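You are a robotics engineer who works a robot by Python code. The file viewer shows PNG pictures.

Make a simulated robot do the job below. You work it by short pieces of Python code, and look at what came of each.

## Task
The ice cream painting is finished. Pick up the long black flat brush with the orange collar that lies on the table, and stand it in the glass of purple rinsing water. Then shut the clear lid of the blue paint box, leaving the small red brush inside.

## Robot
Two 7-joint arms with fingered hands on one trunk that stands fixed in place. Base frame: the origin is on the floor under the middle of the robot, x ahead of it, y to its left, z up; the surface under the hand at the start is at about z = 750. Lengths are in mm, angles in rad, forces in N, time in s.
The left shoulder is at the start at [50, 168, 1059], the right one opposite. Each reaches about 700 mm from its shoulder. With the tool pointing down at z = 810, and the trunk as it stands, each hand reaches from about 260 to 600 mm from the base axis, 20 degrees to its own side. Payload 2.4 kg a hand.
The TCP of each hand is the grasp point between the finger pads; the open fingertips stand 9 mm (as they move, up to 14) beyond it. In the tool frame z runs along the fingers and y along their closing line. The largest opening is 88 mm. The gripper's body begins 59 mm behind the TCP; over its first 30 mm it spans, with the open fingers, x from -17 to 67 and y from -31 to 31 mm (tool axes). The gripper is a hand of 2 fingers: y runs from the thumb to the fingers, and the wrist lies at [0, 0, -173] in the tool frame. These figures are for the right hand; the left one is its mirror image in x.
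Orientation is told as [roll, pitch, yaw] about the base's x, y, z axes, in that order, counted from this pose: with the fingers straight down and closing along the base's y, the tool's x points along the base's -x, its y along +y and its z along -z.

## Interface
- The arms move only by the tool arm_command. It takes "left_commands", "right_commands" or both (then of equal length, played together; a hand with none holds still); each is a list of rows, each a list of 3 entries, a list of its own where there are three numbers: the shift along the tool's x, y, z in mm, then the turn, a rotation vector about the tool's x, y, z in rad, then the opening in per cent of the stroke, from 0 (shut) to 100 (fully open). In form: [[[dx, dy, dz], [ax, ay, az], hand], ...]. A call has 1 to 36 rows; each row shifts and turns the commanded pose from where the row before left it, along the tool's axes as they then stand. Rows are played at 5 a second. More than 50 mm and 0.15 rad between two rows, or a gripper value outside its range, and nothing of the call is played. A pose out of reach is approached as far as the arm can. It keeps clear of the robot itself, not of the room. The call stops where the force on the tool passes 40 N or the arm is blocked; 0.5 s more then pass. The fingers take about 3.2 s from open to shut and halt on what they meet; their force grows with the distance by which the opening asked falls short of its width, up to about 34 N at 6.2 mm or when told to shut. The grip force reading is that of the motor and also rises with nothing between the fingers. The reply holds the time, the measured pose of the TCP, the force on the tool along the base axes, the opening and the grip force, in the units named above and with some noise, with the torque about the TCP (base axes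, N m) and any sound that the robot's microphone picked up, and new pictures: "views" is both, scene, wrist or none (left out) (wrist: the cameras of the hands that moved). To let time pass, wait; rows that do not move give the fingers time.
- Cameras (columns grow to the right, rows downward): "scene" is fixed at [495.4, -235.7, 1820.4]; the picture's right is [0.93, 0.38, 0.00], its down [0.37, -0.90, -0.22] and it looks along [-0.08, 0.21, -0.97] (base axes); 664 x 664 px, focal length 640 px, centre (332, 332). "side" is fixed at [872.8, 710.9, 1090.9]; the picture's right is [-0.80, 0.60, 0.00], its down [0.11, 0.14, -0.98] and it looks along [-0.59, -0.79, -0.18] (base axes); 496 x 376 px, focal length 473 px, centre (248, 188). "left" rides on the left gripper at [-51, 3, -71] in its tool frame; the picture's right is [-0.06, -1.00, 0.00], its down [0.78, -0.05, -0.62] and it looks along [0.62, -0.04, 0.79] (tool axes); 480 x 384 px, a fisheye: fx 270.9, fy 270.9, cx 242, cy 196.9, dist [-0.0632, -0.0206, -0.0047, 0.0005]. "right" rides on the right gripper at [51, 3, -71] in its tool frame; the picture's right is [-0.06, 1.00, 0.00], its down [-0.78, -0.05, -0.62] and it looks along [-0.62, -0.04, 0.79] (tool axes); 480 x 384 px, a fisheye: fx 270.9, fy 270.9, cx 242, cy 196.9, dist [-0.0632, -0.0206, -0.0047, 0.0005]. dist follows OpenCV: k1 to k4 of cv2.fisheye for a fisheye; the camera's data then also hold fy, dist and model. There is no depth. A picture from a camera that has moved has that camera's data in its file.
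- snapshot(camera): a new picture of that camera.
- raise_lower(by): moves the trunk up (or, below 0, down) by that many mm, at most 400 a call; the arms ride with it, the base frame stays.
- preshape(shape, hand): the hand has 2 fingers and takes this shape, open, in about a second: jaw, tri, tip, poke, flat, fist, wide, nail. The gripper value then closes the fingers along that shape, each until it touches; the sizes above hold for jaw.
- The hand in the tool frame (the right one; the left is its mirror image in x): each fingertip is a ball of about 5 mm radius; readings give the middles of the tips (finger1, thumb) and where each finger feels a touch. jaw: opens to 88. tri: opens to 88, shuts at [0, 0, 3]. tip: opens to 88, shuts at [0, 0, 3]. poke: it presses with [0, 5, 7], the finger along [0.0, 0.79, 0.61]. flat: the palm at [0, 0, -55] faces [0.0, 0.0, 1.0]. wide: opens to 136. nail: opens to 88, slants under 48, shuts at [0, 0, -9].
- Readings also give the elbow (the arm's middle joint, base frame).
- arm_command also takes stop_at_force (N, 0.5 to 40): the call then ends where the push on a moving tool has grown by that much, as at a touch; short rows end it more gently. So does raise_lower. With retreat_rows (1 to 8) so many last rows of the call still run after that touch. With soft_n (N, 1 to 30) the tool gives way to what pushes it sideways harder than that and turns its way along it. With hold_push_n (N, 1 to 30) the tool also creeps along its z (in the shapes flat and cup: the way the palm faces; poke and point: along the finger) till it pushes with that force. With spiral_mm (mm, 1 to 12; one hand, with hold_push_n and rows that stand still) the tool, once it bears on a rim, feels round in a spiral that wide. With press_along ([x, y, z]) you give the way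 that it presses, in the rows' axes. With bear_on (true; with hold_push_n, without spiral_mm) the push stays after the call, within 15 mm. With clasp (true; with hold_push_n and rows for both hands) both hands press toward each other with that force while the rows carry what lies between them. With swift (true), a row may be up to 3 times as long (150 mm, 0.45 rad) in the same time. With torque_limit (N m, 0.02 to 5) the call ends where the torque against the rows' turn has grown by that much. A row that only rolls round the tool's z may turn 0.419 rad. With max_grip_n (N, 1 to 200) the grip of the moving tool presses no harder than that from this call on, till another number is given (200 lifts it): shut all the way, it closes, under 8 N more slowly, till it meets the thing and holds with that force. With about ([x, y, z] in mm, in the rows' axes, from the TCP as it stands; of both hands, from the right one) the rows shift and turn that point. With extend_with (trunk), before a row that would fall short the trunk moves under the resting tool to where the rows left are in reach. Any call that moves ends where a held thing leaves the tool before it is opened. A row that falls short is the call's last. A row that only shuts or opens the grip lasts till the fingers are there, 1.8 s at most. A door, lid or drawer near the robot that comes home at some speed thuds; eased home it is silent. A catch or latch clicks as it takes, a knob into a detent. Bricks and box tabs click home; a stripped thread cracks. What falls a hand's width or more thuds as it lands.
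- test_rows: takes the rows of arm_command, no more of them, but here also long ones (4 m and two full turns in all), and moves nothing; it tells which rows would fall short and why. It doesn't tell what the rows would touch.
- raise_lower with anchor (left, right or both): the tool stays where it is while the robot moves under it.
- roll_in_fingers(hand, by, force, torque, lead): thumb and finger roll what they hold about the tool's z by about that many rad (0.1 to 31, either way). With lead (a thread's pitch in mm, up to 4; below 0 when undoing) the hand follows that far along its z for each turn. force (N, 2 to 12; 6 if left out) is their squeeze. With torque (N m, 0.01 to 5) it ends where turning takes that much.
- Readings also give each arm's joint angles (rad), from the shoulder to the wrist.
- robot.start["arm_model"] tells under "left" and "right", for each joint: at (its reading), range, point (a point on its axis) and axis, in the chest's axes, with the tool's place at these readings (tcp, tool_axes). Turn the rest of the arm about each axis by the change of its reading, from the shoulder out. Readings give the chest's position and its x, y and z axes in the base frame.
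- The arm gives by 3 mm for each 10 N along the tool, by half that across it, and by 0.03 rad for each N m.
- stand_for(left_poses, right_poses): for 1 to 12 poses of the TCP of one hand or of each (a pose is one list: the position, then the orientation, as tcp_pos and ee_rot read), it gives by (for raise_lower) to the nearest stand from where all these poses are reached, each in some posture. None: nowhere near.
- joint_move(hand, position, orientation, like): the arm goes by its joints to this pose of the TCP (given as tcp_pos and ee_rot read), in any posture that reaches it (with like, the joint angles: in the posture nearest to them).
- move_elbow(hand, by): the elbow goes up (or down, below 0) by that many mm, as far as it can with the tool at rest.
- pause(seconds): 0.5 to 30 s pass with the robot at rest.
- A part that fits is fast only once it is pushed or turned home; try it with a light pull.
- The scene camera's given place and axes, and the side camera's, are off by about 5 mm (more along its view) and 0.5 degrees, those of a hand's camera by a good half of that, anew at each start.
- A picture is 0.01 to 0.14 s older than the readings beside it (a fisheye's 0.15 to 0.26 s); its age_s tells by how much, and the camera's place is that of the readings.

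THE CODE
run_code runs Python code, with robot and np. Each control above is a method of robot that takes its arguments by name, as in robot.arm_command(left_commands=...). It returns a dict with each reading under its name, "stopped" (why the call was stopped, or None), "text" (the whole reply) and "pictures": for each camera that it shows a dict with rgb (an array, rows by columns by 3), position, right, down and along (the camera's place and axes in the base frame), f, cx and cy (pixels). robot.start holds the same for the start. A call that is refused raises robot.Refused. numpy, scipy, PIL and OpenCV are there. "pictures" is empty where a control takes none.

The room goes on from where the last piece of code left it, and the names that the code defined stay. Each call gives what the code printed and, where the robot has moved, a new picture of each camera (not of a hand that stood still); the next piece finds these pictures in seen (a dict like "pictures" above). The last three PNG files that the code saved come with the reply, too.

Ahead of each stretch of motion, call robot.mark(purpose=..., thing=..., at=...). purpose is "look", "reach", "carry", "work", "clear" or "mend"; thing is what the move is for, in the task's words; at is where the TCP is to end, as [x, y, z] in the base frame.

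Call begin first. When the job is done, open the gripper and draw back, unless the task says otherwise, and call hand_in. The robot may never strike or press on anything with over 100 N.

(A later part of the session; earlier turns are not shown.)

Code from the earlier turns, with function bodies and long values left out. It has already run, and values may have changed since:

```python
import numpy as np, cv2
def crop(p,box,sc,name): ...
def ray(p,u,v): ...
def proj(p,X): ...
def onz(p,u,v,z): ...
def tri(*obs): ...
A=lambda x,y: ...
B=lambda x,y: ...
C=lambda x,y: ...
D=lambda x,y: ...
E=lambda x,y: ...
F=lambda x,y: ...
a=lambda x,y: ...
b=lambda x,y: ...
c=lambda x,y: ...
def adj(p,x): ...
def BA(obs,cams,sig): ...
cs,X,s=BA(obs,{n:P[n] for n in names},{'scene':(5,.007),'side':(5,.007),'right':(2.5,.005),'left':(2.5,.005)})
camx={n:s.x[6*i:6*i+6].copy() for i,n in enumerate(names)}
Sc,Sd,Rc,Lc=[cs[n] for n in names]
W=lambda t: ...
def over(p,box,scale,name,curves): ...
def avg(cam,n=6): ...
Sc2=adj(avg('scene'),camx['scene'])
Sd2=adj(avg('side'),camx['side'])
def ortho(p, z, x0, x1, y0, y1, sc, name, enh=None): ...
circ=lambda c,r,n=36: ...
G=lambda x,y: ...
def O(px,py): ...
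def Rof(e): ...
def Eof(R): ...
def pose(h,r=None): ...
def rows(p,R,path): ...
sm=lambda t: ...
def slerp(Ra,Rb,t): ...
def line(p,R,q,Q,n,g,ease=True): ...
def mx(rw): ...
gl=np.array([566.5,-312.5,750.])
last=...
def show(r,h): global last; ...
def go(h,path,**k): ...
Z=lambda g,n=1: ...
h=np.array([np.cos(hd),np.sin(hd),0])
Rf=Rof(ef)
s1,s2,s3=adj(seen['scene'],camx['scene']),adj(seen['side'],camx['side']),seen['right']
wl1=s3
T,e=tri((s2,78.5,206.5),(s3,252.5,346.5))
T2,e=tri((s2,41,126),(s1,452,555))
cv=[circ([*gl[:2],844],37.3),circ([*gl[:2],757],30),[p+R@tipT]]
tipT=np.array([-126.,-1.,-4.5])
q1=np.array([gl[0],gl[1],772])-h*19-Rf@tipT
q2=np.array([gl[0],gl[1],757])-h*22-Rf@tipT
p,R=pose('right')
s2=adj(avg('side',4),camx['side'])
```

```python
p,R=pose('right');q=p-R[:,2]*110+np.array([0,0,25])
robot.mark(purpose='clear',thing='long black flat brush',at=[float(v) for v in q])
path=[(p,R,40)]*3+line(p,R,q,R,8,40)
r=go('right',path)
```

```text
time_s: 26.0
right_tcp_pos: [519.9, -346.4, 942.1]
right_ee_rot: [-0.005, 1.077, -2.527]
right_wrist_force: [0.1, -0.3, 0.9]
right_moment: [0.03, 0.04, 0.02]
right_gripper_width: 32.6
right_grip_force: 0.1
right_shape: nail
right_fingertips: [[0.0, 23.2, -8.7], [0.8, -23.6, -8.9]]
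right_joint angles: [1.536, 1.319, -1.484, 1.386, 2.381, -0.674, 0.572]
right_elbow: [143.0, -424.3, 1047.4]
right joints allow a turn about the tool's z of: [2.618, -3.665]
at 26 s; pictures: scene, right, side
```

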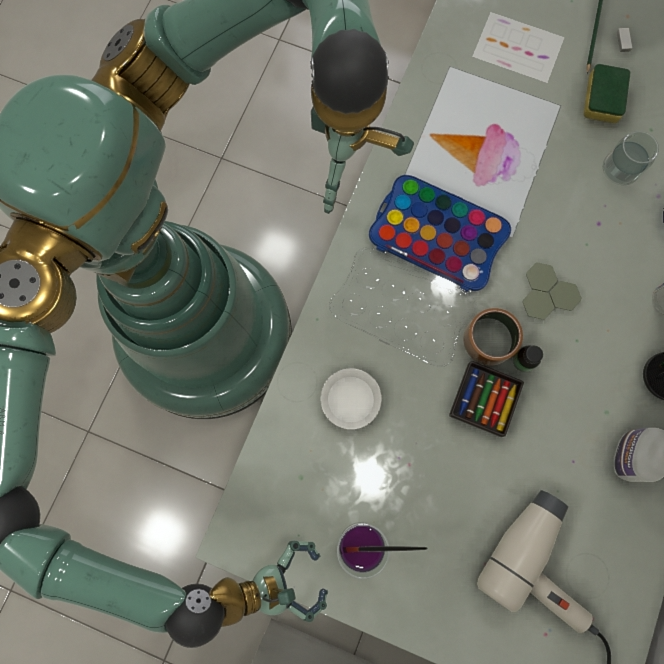

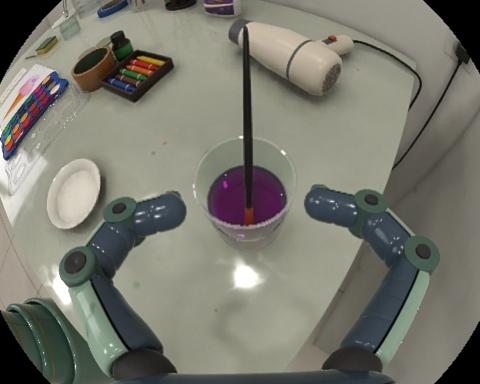

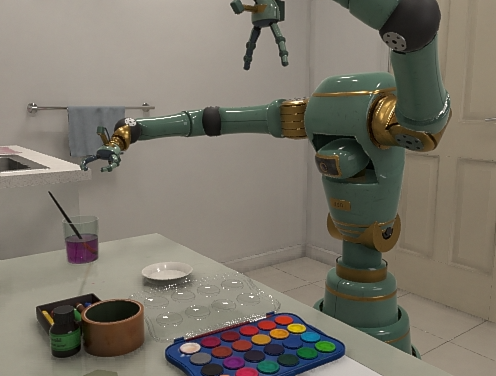

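```python
H0=np.array([496.5,152.3,760.]);ax=np.array([0.9968,-0.0803,0]);nb=np.array([0.0803,0.9968,0]);ez=np.array([0,0,1.])
def lid(s,r,t,phi):
    # phi: opening angle (0 = shut); t: outward from the hinge plane
    ph=np.radians(phi);er=np.cos(ph)*nb+np.sin(ph)*ez;et=-np.sin(ph)*nb+np.cos(ph)*ez
    return H0+s*ax+r*er+t*et
ol=[(110,175),(135,138),(185,126),(260,148),(350,160),(460,150),(520,168),(548,215),(535,470),(505,760),(480,805),(430,822),(290,785),(130,798),(85,780),(62,720),(72,590),(85,450),(97,310)]
OL=[]
for px,py in ol:
    d=np.array([660-py/3,330-px/3,760])-H0;OL.append((d@ax,d@nb))
print(np.array(OL).round(0).tolist())
print('dish',tri((Sc,351.3,399),W(c(550,284)),(Rc,274.5,95.5)),onz(Sc,321,399,770),onz(Sc,382,399,770))
print('tab',tri(O(971,531),(wl1,252/6,100+795/6),W(E(135,385))))
cv=[[lid(s_,r_,t,172) for s_,r_ in OL] for t in (0,5)]
def enh(p,lo,hi):
    q=dict(p);q['rgb']=np.clip((p['rgb'].astype(float)-lo)*255/(hi-lo),0,255).astype('u1');return q
over(enh(Sd2,70,170),(110,255,310,360),7,'a.png',cv)
over(enh(Sc2,80,180),(315,235,475,375),7,'b.png',cv)
wl2=avg('right',5)
over(enh(wl2,100,220),(0,60,110,210),8,'c.png',cv)
```

```text
[[94.0, 149.0], [106.0, 142.0], [112.0, 125.0], [106.0, 100.0], [105.0, 70.0], [111.0, 33.0], [107.0, 13.0], [92.0, 2.0], [7.0, -0.0], [-90.0, 2.0], [-106.0, 9.0], [-113.0, 25.0], [-104.0, 73.0], [-113.0, 126.0], [-108.0, 141.0], [-89.0, 150.0], [-45.0, 151.0], [1.0, 150.0], [48.0, 150.0]]
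dish (array([ 466.13, -104.68,  765.17]), [1.1, 0.7, 0.6]) [ 421.26 -123.87  770.  ] [513.98 -86.14 770.  ]
tab (array([480.52,   1.16, 780.18]), [2.8, 3.6, 1.3])
at 26 s; pictures: a.png, b.png, c.png
```

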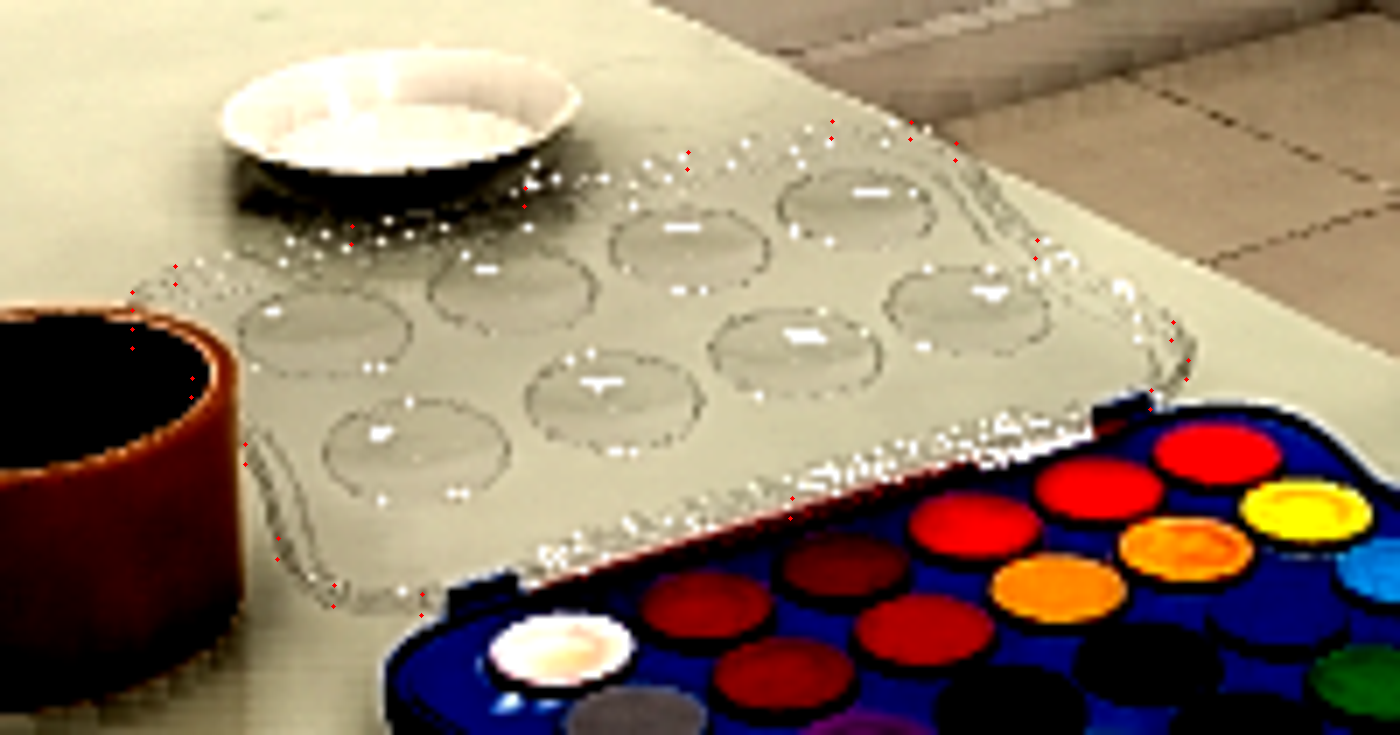

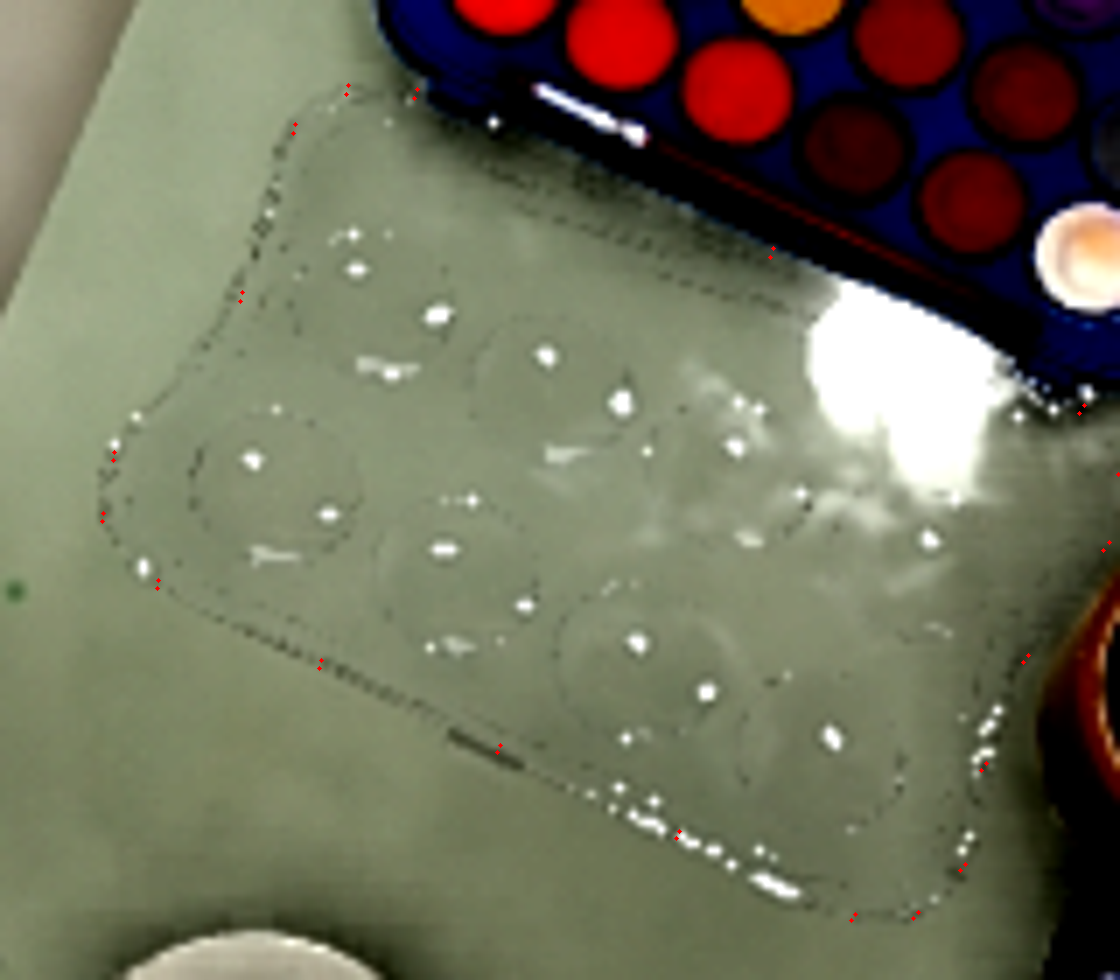

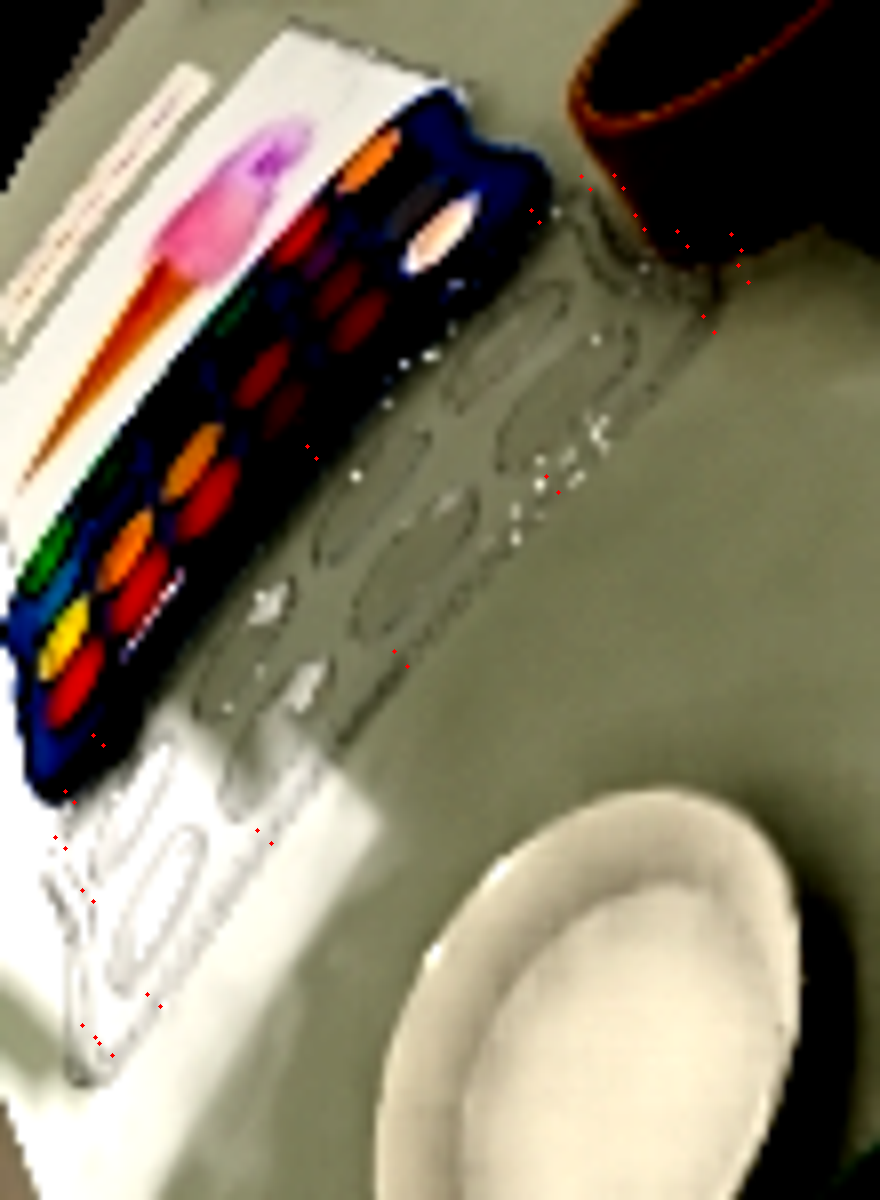

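```python
def Rl(th,ga):
    th,ga=np.radians([th,ga]);z=-np.cos(th)*ez+np.sin(th)*nb;y=np.cos(th)*nb+np.sin(th)*ez
    z=np.cos(ga)*z+np.sin(ga)*ax;z/=np.linalg.norm(z);y/=np.linalg.norm(y)
    return np.stack([np.cross(y,z),y,z],1)
s0=-50;G_=33;c2=19.8
def arc(phi,ga,th0=50):
    Q=Rl(np.clip(th0*(phi-90)/80,-th0,th0),ga)
    ye=-11+22*sm((100-phi)/40)
    return lid(s0,150.5,3,phi)-Q@np.array([0,ye,-7.]),Q,G_
def lowtip(d,z,Q,sg=-1):
    t=H0+s0*ax+d*nb;t[2]=z;return t-Q@np.array([0,sg*c2,3])
p,R=pose('left')
for ga in (0,15,25,35):
    Q=Rl(50,ga);pre=lowtip(-175,785,Q)
    pa=line(p,R,pre,Q,6,G_,False)+[(lowtip(-141,761,Q),Q,G_)]+[arc(f,ga) for f in np.linspace(170,6,16)]
    print(ga,robot.test_rows(left_commands=rows(p,R,pa))['text'])
for f in (172,150,120,90,60,30,10,6):
    q,Q,_=arc(f,20);ph=np.radians(f);er=np.cos(ph)*nb+np.sin(ph)*ez;et=-np.sin(ph)*nb+np.cos(ph)*ez
    print(f,q,[np.array([(t-H0)@er,(t-H0)@et,t[2]]) for t in (q+Q@[0,-c2,3],q+Q@[0,c2,3])])
```

```text
0 every row is in reach
left fingertips at the last pose, as now bent (base frame): [[461.0, 321.0, 744.0], [455.0, 258.0, 820.0]]
15 every row is in reach
left fingertips at the last pose, as now bent (base frame): [[463.0, 321.0, 744.0], [458.0, 258.0, 820.0]]
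25 every row is in reach
left fingertips at the last pose, as now bent (base frame): [[465.0, 322.0, 744.0], [460.0, 258.0, 820.0]]
35 every row is in reach
left fingertips at the last pose, as now bent (base frame): [[467.0, 322.0, 745.0], [461.0, 259.0, 821.0]]
172 [438.02  19.22 782.17] [array([147.2 ,  15.44, 765.19]), array([126.22, -18.14, 795.53])]
150 [439.48  37.4  834.13] [array([145.19,  14.73, 819.84]), array([130.04, -21.86, 843.95])]
120 [443.8   91.01 886.14] [array([143.  ,  13.47, 877.11]), array([135.28, -25.37, 889.84])]
90 [449.41 160.67 903.92] [array([141.1 ,  15.24, 901.1 ]), array([141.1 , -24.36, 901.1 ])]
60 [453.87 216.05 889.14] [array([135.28,  31.37, 892.84]), array([143.  ,  -7.47, 880.11])]
30 [458.37 271.86 839.33] [array([130.04,  27.86, 849.14]), array([145.19,  -8.73, 825.04])]
10 [459.93 291.27 793.29] [array([126.97,  24.97, 806.64]), array([146.77,  -9.32, 776.31])]
6 [460.07 292.94 782.91] [array([125.49,  23.28, 796.27]), array([147.64,  -9.55, 765.93])]
at 26 s; pictures: scene, side
```

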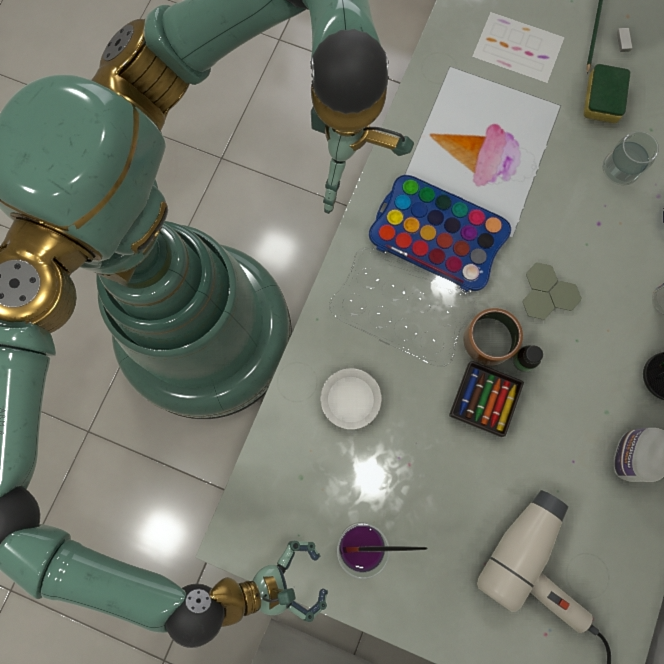

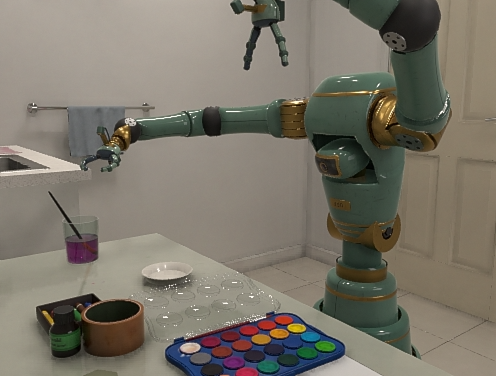

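```python
ga=15;Q=Rl(52,ga);pre=lowtip(-172,778,Q)
p,R=pose('left')
path=line(p,R,pre,Q,17,G_);print(mx(rows(p,R,path)),pre)
t=robot.test_rows(left_commands=rows(p,R,path))['text'];print(t)
assert t.startswith('every row')
robot.mark(purpose='reach',thing='clear lid of the blue paint box',at=[float(v) for v in lowtip(-143,760,Q)])
r=go('left',path);print(Eof(Q))
```

```text
(np.float64(33.29770457949466), np.float64(0.08402170127094358), 17) [432.87  -5.2  795.39]
every row is in reach
left fingertips at the last pose, as now bent (base frame): [[437.0, 27.0, 833.0], [432.0, -34.0, 756.0]]
time_s: 30.4
left_tcp_pos: [433.9, -4.8, 798.2]
left_ee_rot: [0.922, -0.159, -0.286]
left_wrist_force: [0.8, -0.4, -0.6]
left_moment: [-0.05, -0.06, 0.02]
left_gripper_width: 28.5
left_grip_force: 0.2
left_shape: jaw
left_fingertips: [[0.9, 19.9, 3.8], [0.3, -20.0, 2.8]]
left_joint angles: [1.67, -0.293, -2.232, 1.133, -1.787, 1.772, -0.321]
left_elbow: [301.7, 70.6, 1036.1]
left joints allow a turn about the tool's z of: [2.618, -3.316]
[ 0.92 -0.16 -0.29]
at 30 s; pictures: scene, left, side
```

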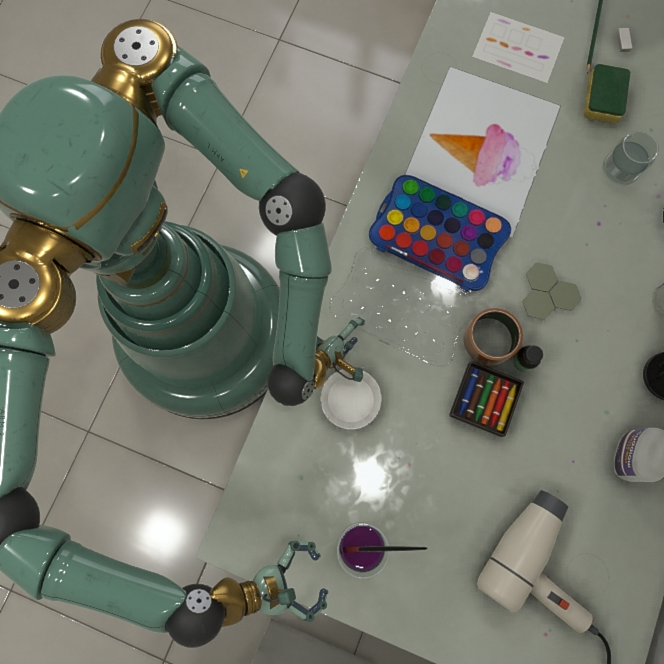

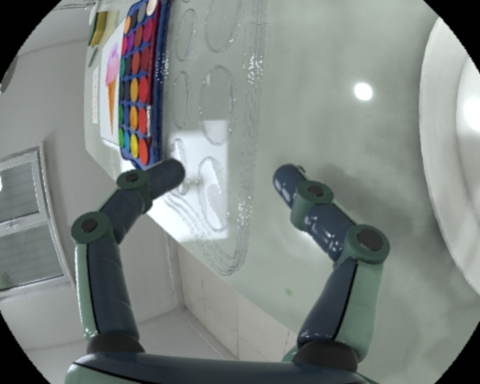

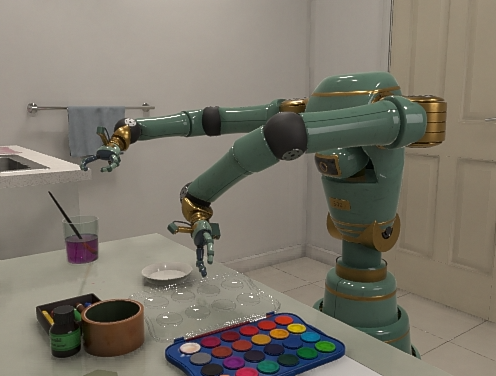

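```python
w=avg('left',4);p,R=pose('left')
cv=[[lid(s_,150.5,t,172) for s_ in np.arange(-90,30,10)] for t in (0,6)]+[[lid(s_,r_,0,172) for s_,r_ in OL]]+[[p+R@np.array(t) for t in last['left_fingertips']]]+[[X[k] for k in('red','yellow','green','white')]]
over(w,(100,0,340,300),4,'a.png',cv)
# finger joints in the tool frame (plane x=-6)
for nm,uv in dict(k1=(370,238),k2=(314,190),f1=(90,226),f2=(130,177)).items():
    o,d=ray(w,*uv);o=R.T@(o-p);d=R.T@d;print(nm,o+d*(-7-o[0])/d[0])
```

```text
k1 [ -7.   -31.89 -28.18]
k2 [ -7.   -20.34  -9.13]
f1 [ -7.    38.31 -28.8 ]
f2 [-7.   34.06 -7.09]
at 30 s; pictures: a.png
```

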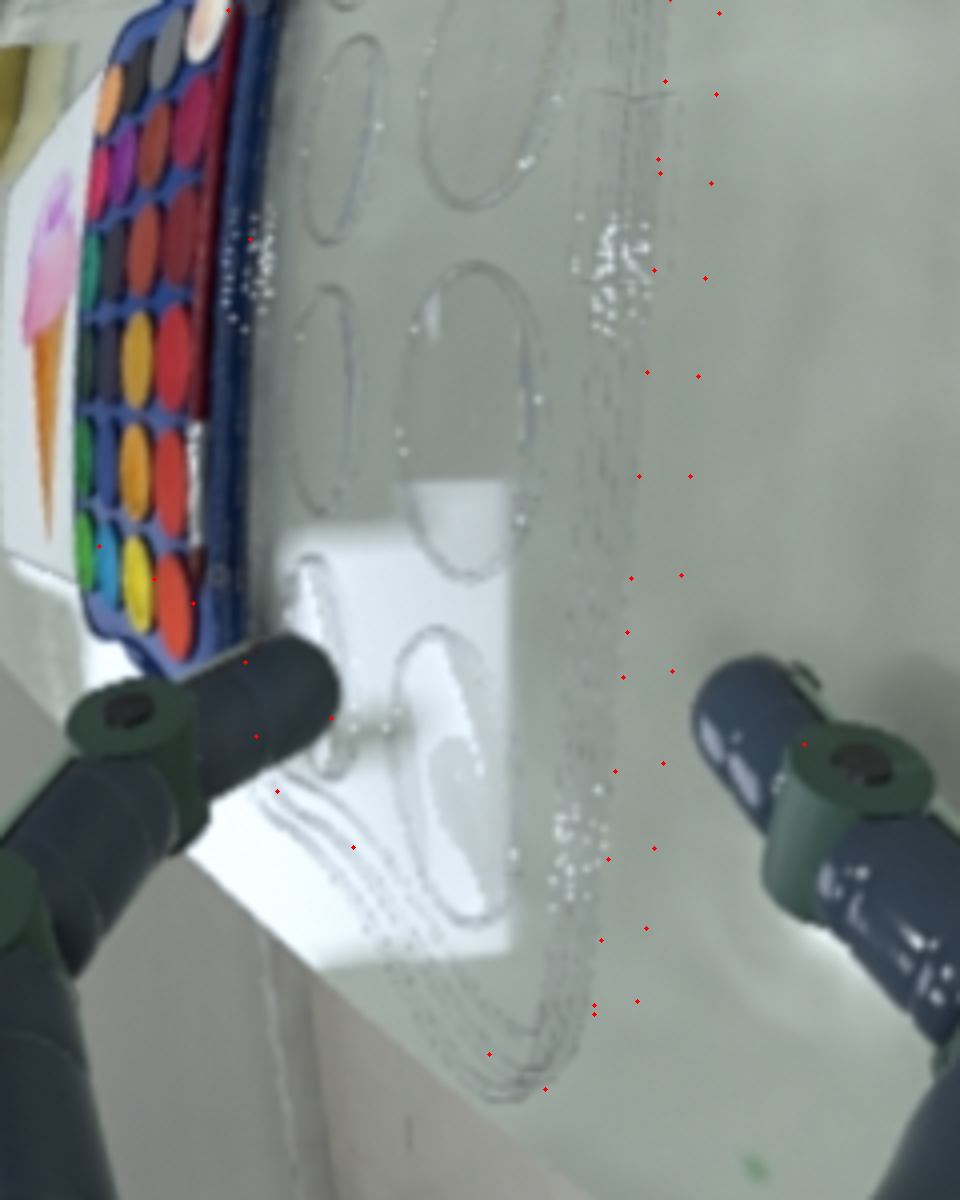

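```python
def arc(phi):
    th=np.interp(phi,[8,90,170],[-40,4,52]);Q=Rl(th,ga)
    a1=lid(s0,141.5,13,phi)-Q@np.array([0,-20,3.]);a2=lid(s0,141.5,-6.5,phi)-Q@np.array([0,20,3.8])
    k=sm((105-phi)/50)
    return a1*(1-k)+a2*k,Q,G_
p,R=pose('left');Q=Rl(52,ga)
path=[(lowtip(d,z,Q),Q,G_) for d,z in [(-169,774),(-164,767),(-157,763),(-149,762),(-142,763)]]+[arc(f) for f in (172,169,166,163,160,157)]
robot.mark(purpose='work',thing='clear lid of the blue paint box',at=[float(v) for v in path[-1][0]])
r=go('left',path,stop_at_force=4);print(path[-1][0])
```

```text
time_s: 34.1
left_tcp_pos: [436.5, 33.3, 818.8]
left_ee_rot: [0.792, -0.191, -0.268]
left_wrist_force: [-1.1, -0.2, -0.1]
left_moment: [0.01, 0.0, 0.01]
left_gripper_width: 28.2
left_grip_force: 0.2
left_shape: jaw
left_fingertips: [[0.9, 19.9, 3.8], [0.1, -21.6, 3.6]]
left_joint angles: [1.799, -0.068, -2.171, 1.449, -1.787, 1.688, -0.23]
left_elbow: [318.7, 128.1, 1070.8]
left joints allow a turn about the tool's z of: [2.793, -3.316]
[436.01  33.76 819.34]
at 34 s; pictures: scene, left, side
```

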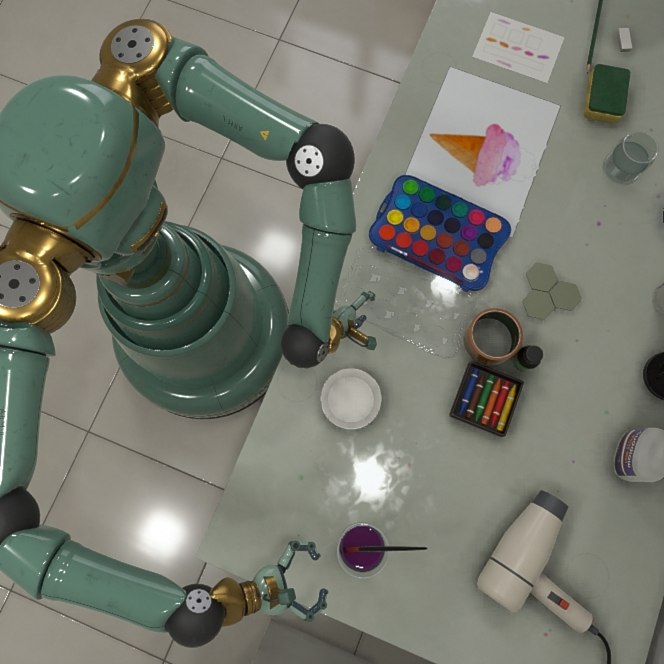

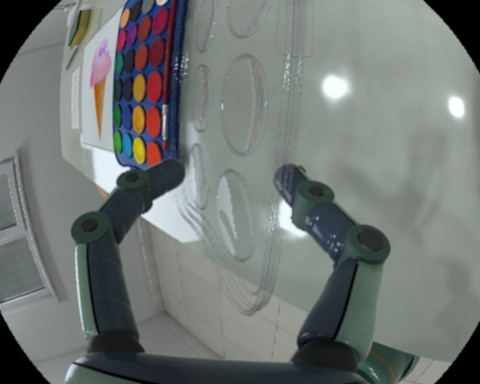

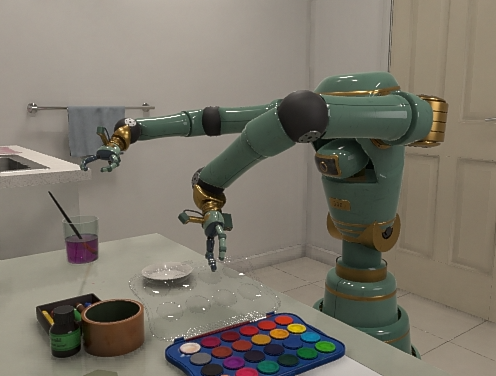

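```python
def chk(phi):
    p,R=pose('left');w=avg('left',3)
    w['position']=w['position']+R@np.array([1.5,-3.8,-1.3])
    cv=[[lid(s_,150.5,t,phi) for s_ in np.arange(-90,30,10)] for t in (0,6)]+[[lid(s_,r_,0,phi) for s_,r_ in OL]]+[[p+R@np.array(t) for t in last['left_fingertips']]]+[[X[k] for k in('red','yellow','green','white','peach')]]
    over(w,(110,40,370,330),4,'a.png',cv)
    over(enh(adj(avg('side',3),camx['side']),30,190),(110,190,360,376),5,'b.png',cv[2:])
    over(adj(avg('scene',2),camx['scene']),(320,150,530,370),4,'c.png',cv[2:])
chk(157)
```

```text
at 34 s; pictures: a.png, b.png, c.png
```

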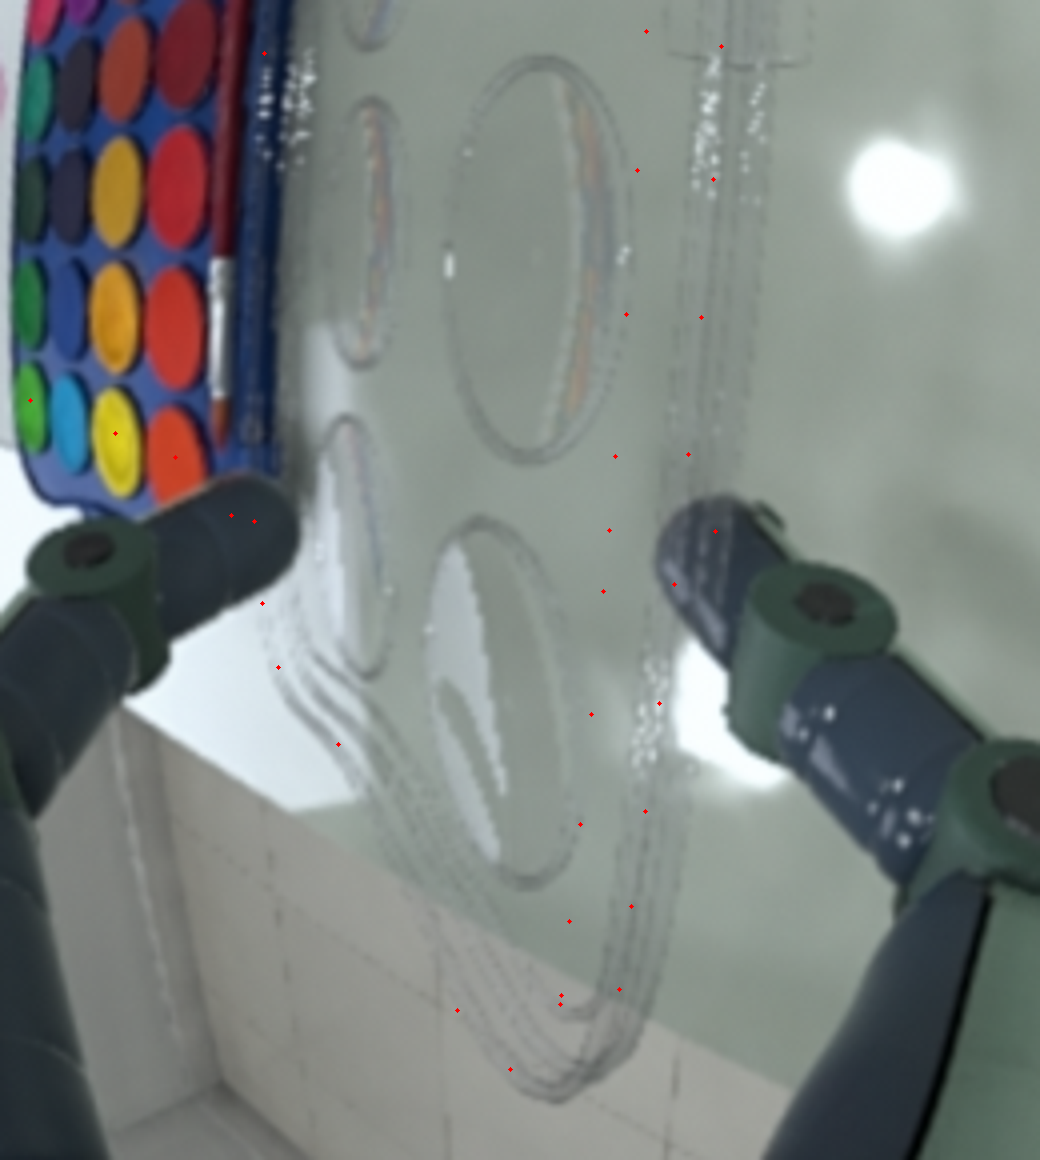

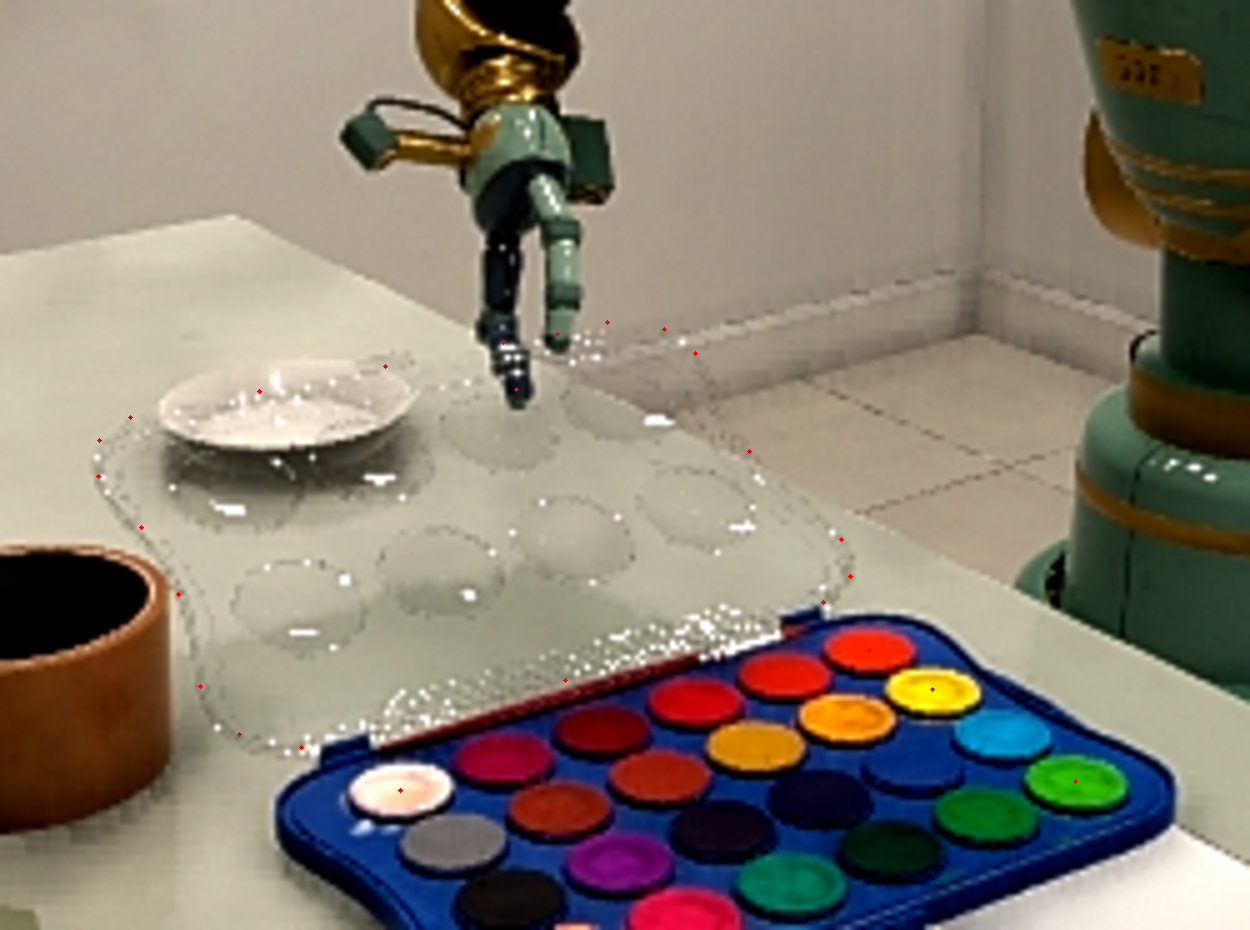

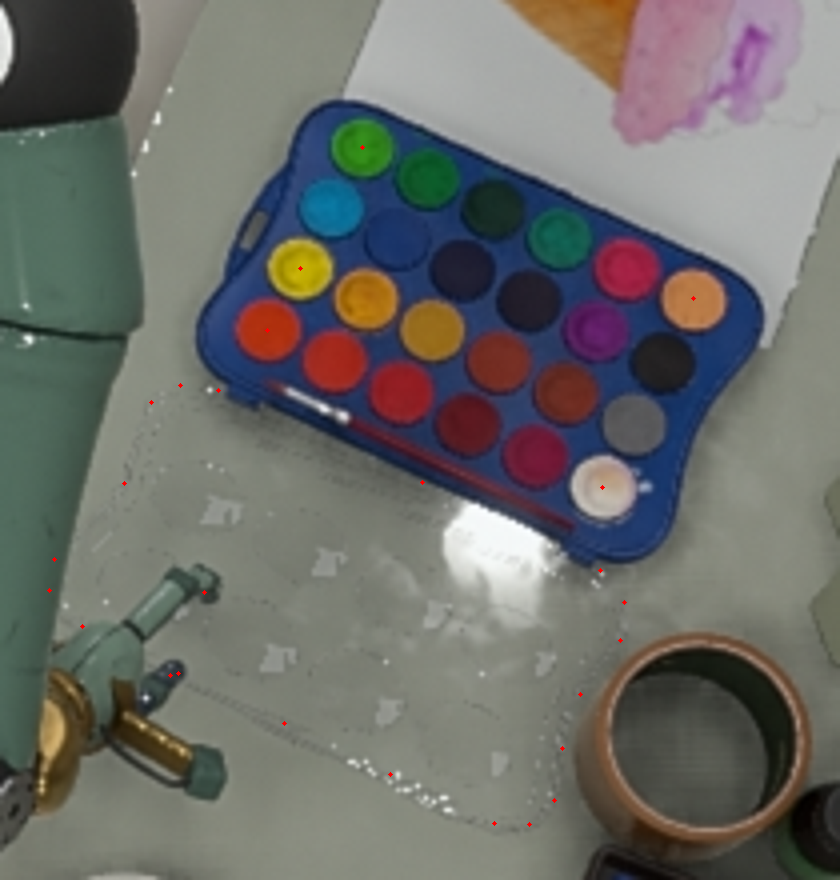

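```python
def lc_(t,f):
    ph=np.radians(f);er=np.cos(ph)*nb+np.sin(ph)*ez;et=-np.sin(ph)*nb+np.cos(ph)*ez
    return np.array([np.hypot((t-H0)@er,(t-H0)@et),(t-H0)@et,t[2]])
for f in (150,120,100,90,80,70,60,45,20,8):
    q,Q,_=arc(f);print(f,lc_(q+Q@[0,-20,3],f),lc_(q+Q@[0,20,3.8],f))
    assert lc_(q+Q@[0,20,3.8],f)[0]<143
path=[arc(f) for f in np.r_[155,152,np.arange(148,46,-4.),45,43.5]]
rw=rows(*pose('left'),path);print(mx(rw));t=robot.test_rows(left_commands=rw)['text'];print(t);assert t.startswith('every row')
robot.mark(purpose='work',thing='clear lid of the blue paint box',at=[float(v) for v in path[-1][0]])
r=go('left',path);print(path[-1][0]);chk(43.5)
```

```text
150 [142.1   13.   819.49] [129.4  -24.32 844.61]
120 [142.1   13.   876.04] [137.74 -26.5  890.31]
100 [142.17  13.58 897.01] [143.21 -26.42 903.2 ]
Traceback (most recent call last):
  File "code25", line 7, in <module>
    assert lc_(q+Q@[0,20,3.8],f)[0]<143
           ^^^^^^^^^^^^^^^^^^^^^^^^^^^^
AssertionError
at 34 s; pictures: none, as the robot has not moved
```

```python
def arc(phi):
    th=np.interp(phi,[8,60,90,110,170],[-40,-20,6,22,52]);Q=Rl(th,ga)
    a1=lid(s0,141,13,phi)-Q@np.array([0,-20,3.]);a2=lid(s0,141,-6.5,phi)-Q@np.array([0,20,3.8])
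    k=sm((105-phi)/50)
    q=a1*(1-k)+a2*k
    q=q-(lid(0,1,0,phi)-H0)*2*np.exp(-((phi-90)/35)**2)
    return q,Q,G_
for f in (150,120,100,90,80,70,60,45,20,8):
    q,Q,_=arc(f);print(f,lc_(q+Q@[0,-20,3],f),lc_(q+Q@[0,20,3.8],f))
```

```text
150 [141.5   13.   819.19] [130.19 -24.8  845.38]
120 [140.65  13.   874.78] [139.79 -26.9  892.25]
100 [139.76  13.57 894.63] [143.56 -26.38 903.56]
90 [139.35  17.4  898.26] [143.45 -22.46 901.68]
80 [138.93  23.14 898.92] [142.3  -16.64 896.29]
70 [138.46  28.8  897.11] [141.11 -10.86 888.5 ]
60 [137.91  32.46 892.31] [140.39  -7.06 877.9 ]
45 [131.99  31.52 872.92] [140.77  -6.5  854.84]
20 [121.88  26.86 825.9 ] [141.12  -6.5  802.1 ]
8 [117.24  23.74 799.49] [141.15  -6.5  773.19]
at 34 s; pictures: none, as the robot has not moved
```

```python
def arc(phi):
    th=np.interp(phi,[8,90,170],[-40,1,52]);Q=Rl(th,ga)
    a1=lid(s0,141,13,phi)-Q@np.array([0,-20,3.]);a2=lid(s0,141,-6.5,phi)-Q@np.array([0,20,3.8])
    k=sm((105-phi)/50)
    q=a1*(1-k)+a2*k
    q=q-(lid(0,1,0,phi)-H0)*1*np.exp(-((phi-90)/35)**2)
    return q,Q,G_
for f in (120,100,90,80,70,60,45):
    q,Q,_=arc(f);print(f,lc_(q+Q@[0,-20,3],f),lc_(q+Q@[0,20,3.8],f))
path=[arc(f) for f in np.r_[155,152,np.arange(148,46,-4.),45,43.5]]
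rw=rows(*pose('left'),path);print(mx(rw));t=robot.test_rows(left_commands=rw)['text'];print(t);assert t.startswith('every row')
robot.mark(purpose='work',thing='clear lid of the blue paint box',at=[float(v) for v in path[-1][0]])
r=go('left',path);print(path[-1][0]);chk(43.5)
```

```text
120 [141.12  13.   875.19] [135.47 -26.27 888.23]
100 [140.81  13.57 895.67] [140.05 -26.35 900.03]
90 [141.1   17.43 900.02] [141.75 -22.58 899.94]
80 [140.3   23.18 900.3 ] [142.76 -16.68 896.73]
70 [137.89  28.61 896.54] [142.18 -10.8  889.52]
60 [134.3   31.62 888.85] [140.99  -7.04 878.43]
45 [129.22  30.49 870.35] [140.96  -6.5  854.97]
(np.float64(9.823260370624917), np.float64(0.04450587856524524), 30)
every row is in reach
left fingertips at the last pose, as now bent (base frame): [[454.0, 262.0, 851.0], [451.0, 225.0, 867.0]]
time_s: 41.1
left_tcp_pos: [452.7, 244.2, 864.0]
left_ee_rot: [-0.4, -0.239, 0.02]
left_wrist_force: [-0.2, 0.1, 0.3]
left_moment: [-0.03, 0.0, 0.01]
left_gripper_width: 28.8
left_grip_force: 0.1
left_shape: jaw
left_fingertips: [[0.9, 19.9, 3.8], [0.1, -21.6, 3.6]]
left_joint angles: [1.772, 1.171, -1.815, 1.677, -1.283, 1.005, -1.201]
left_elbow: [179.9, 406.9, 1060.7]
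left joints allow a turn about the tool's z of: [1.745, -4.363]
[452.87 245.61 863.2 ]
at 41 s; pictures: scene, left, side, a.png, b.png, c.png
```

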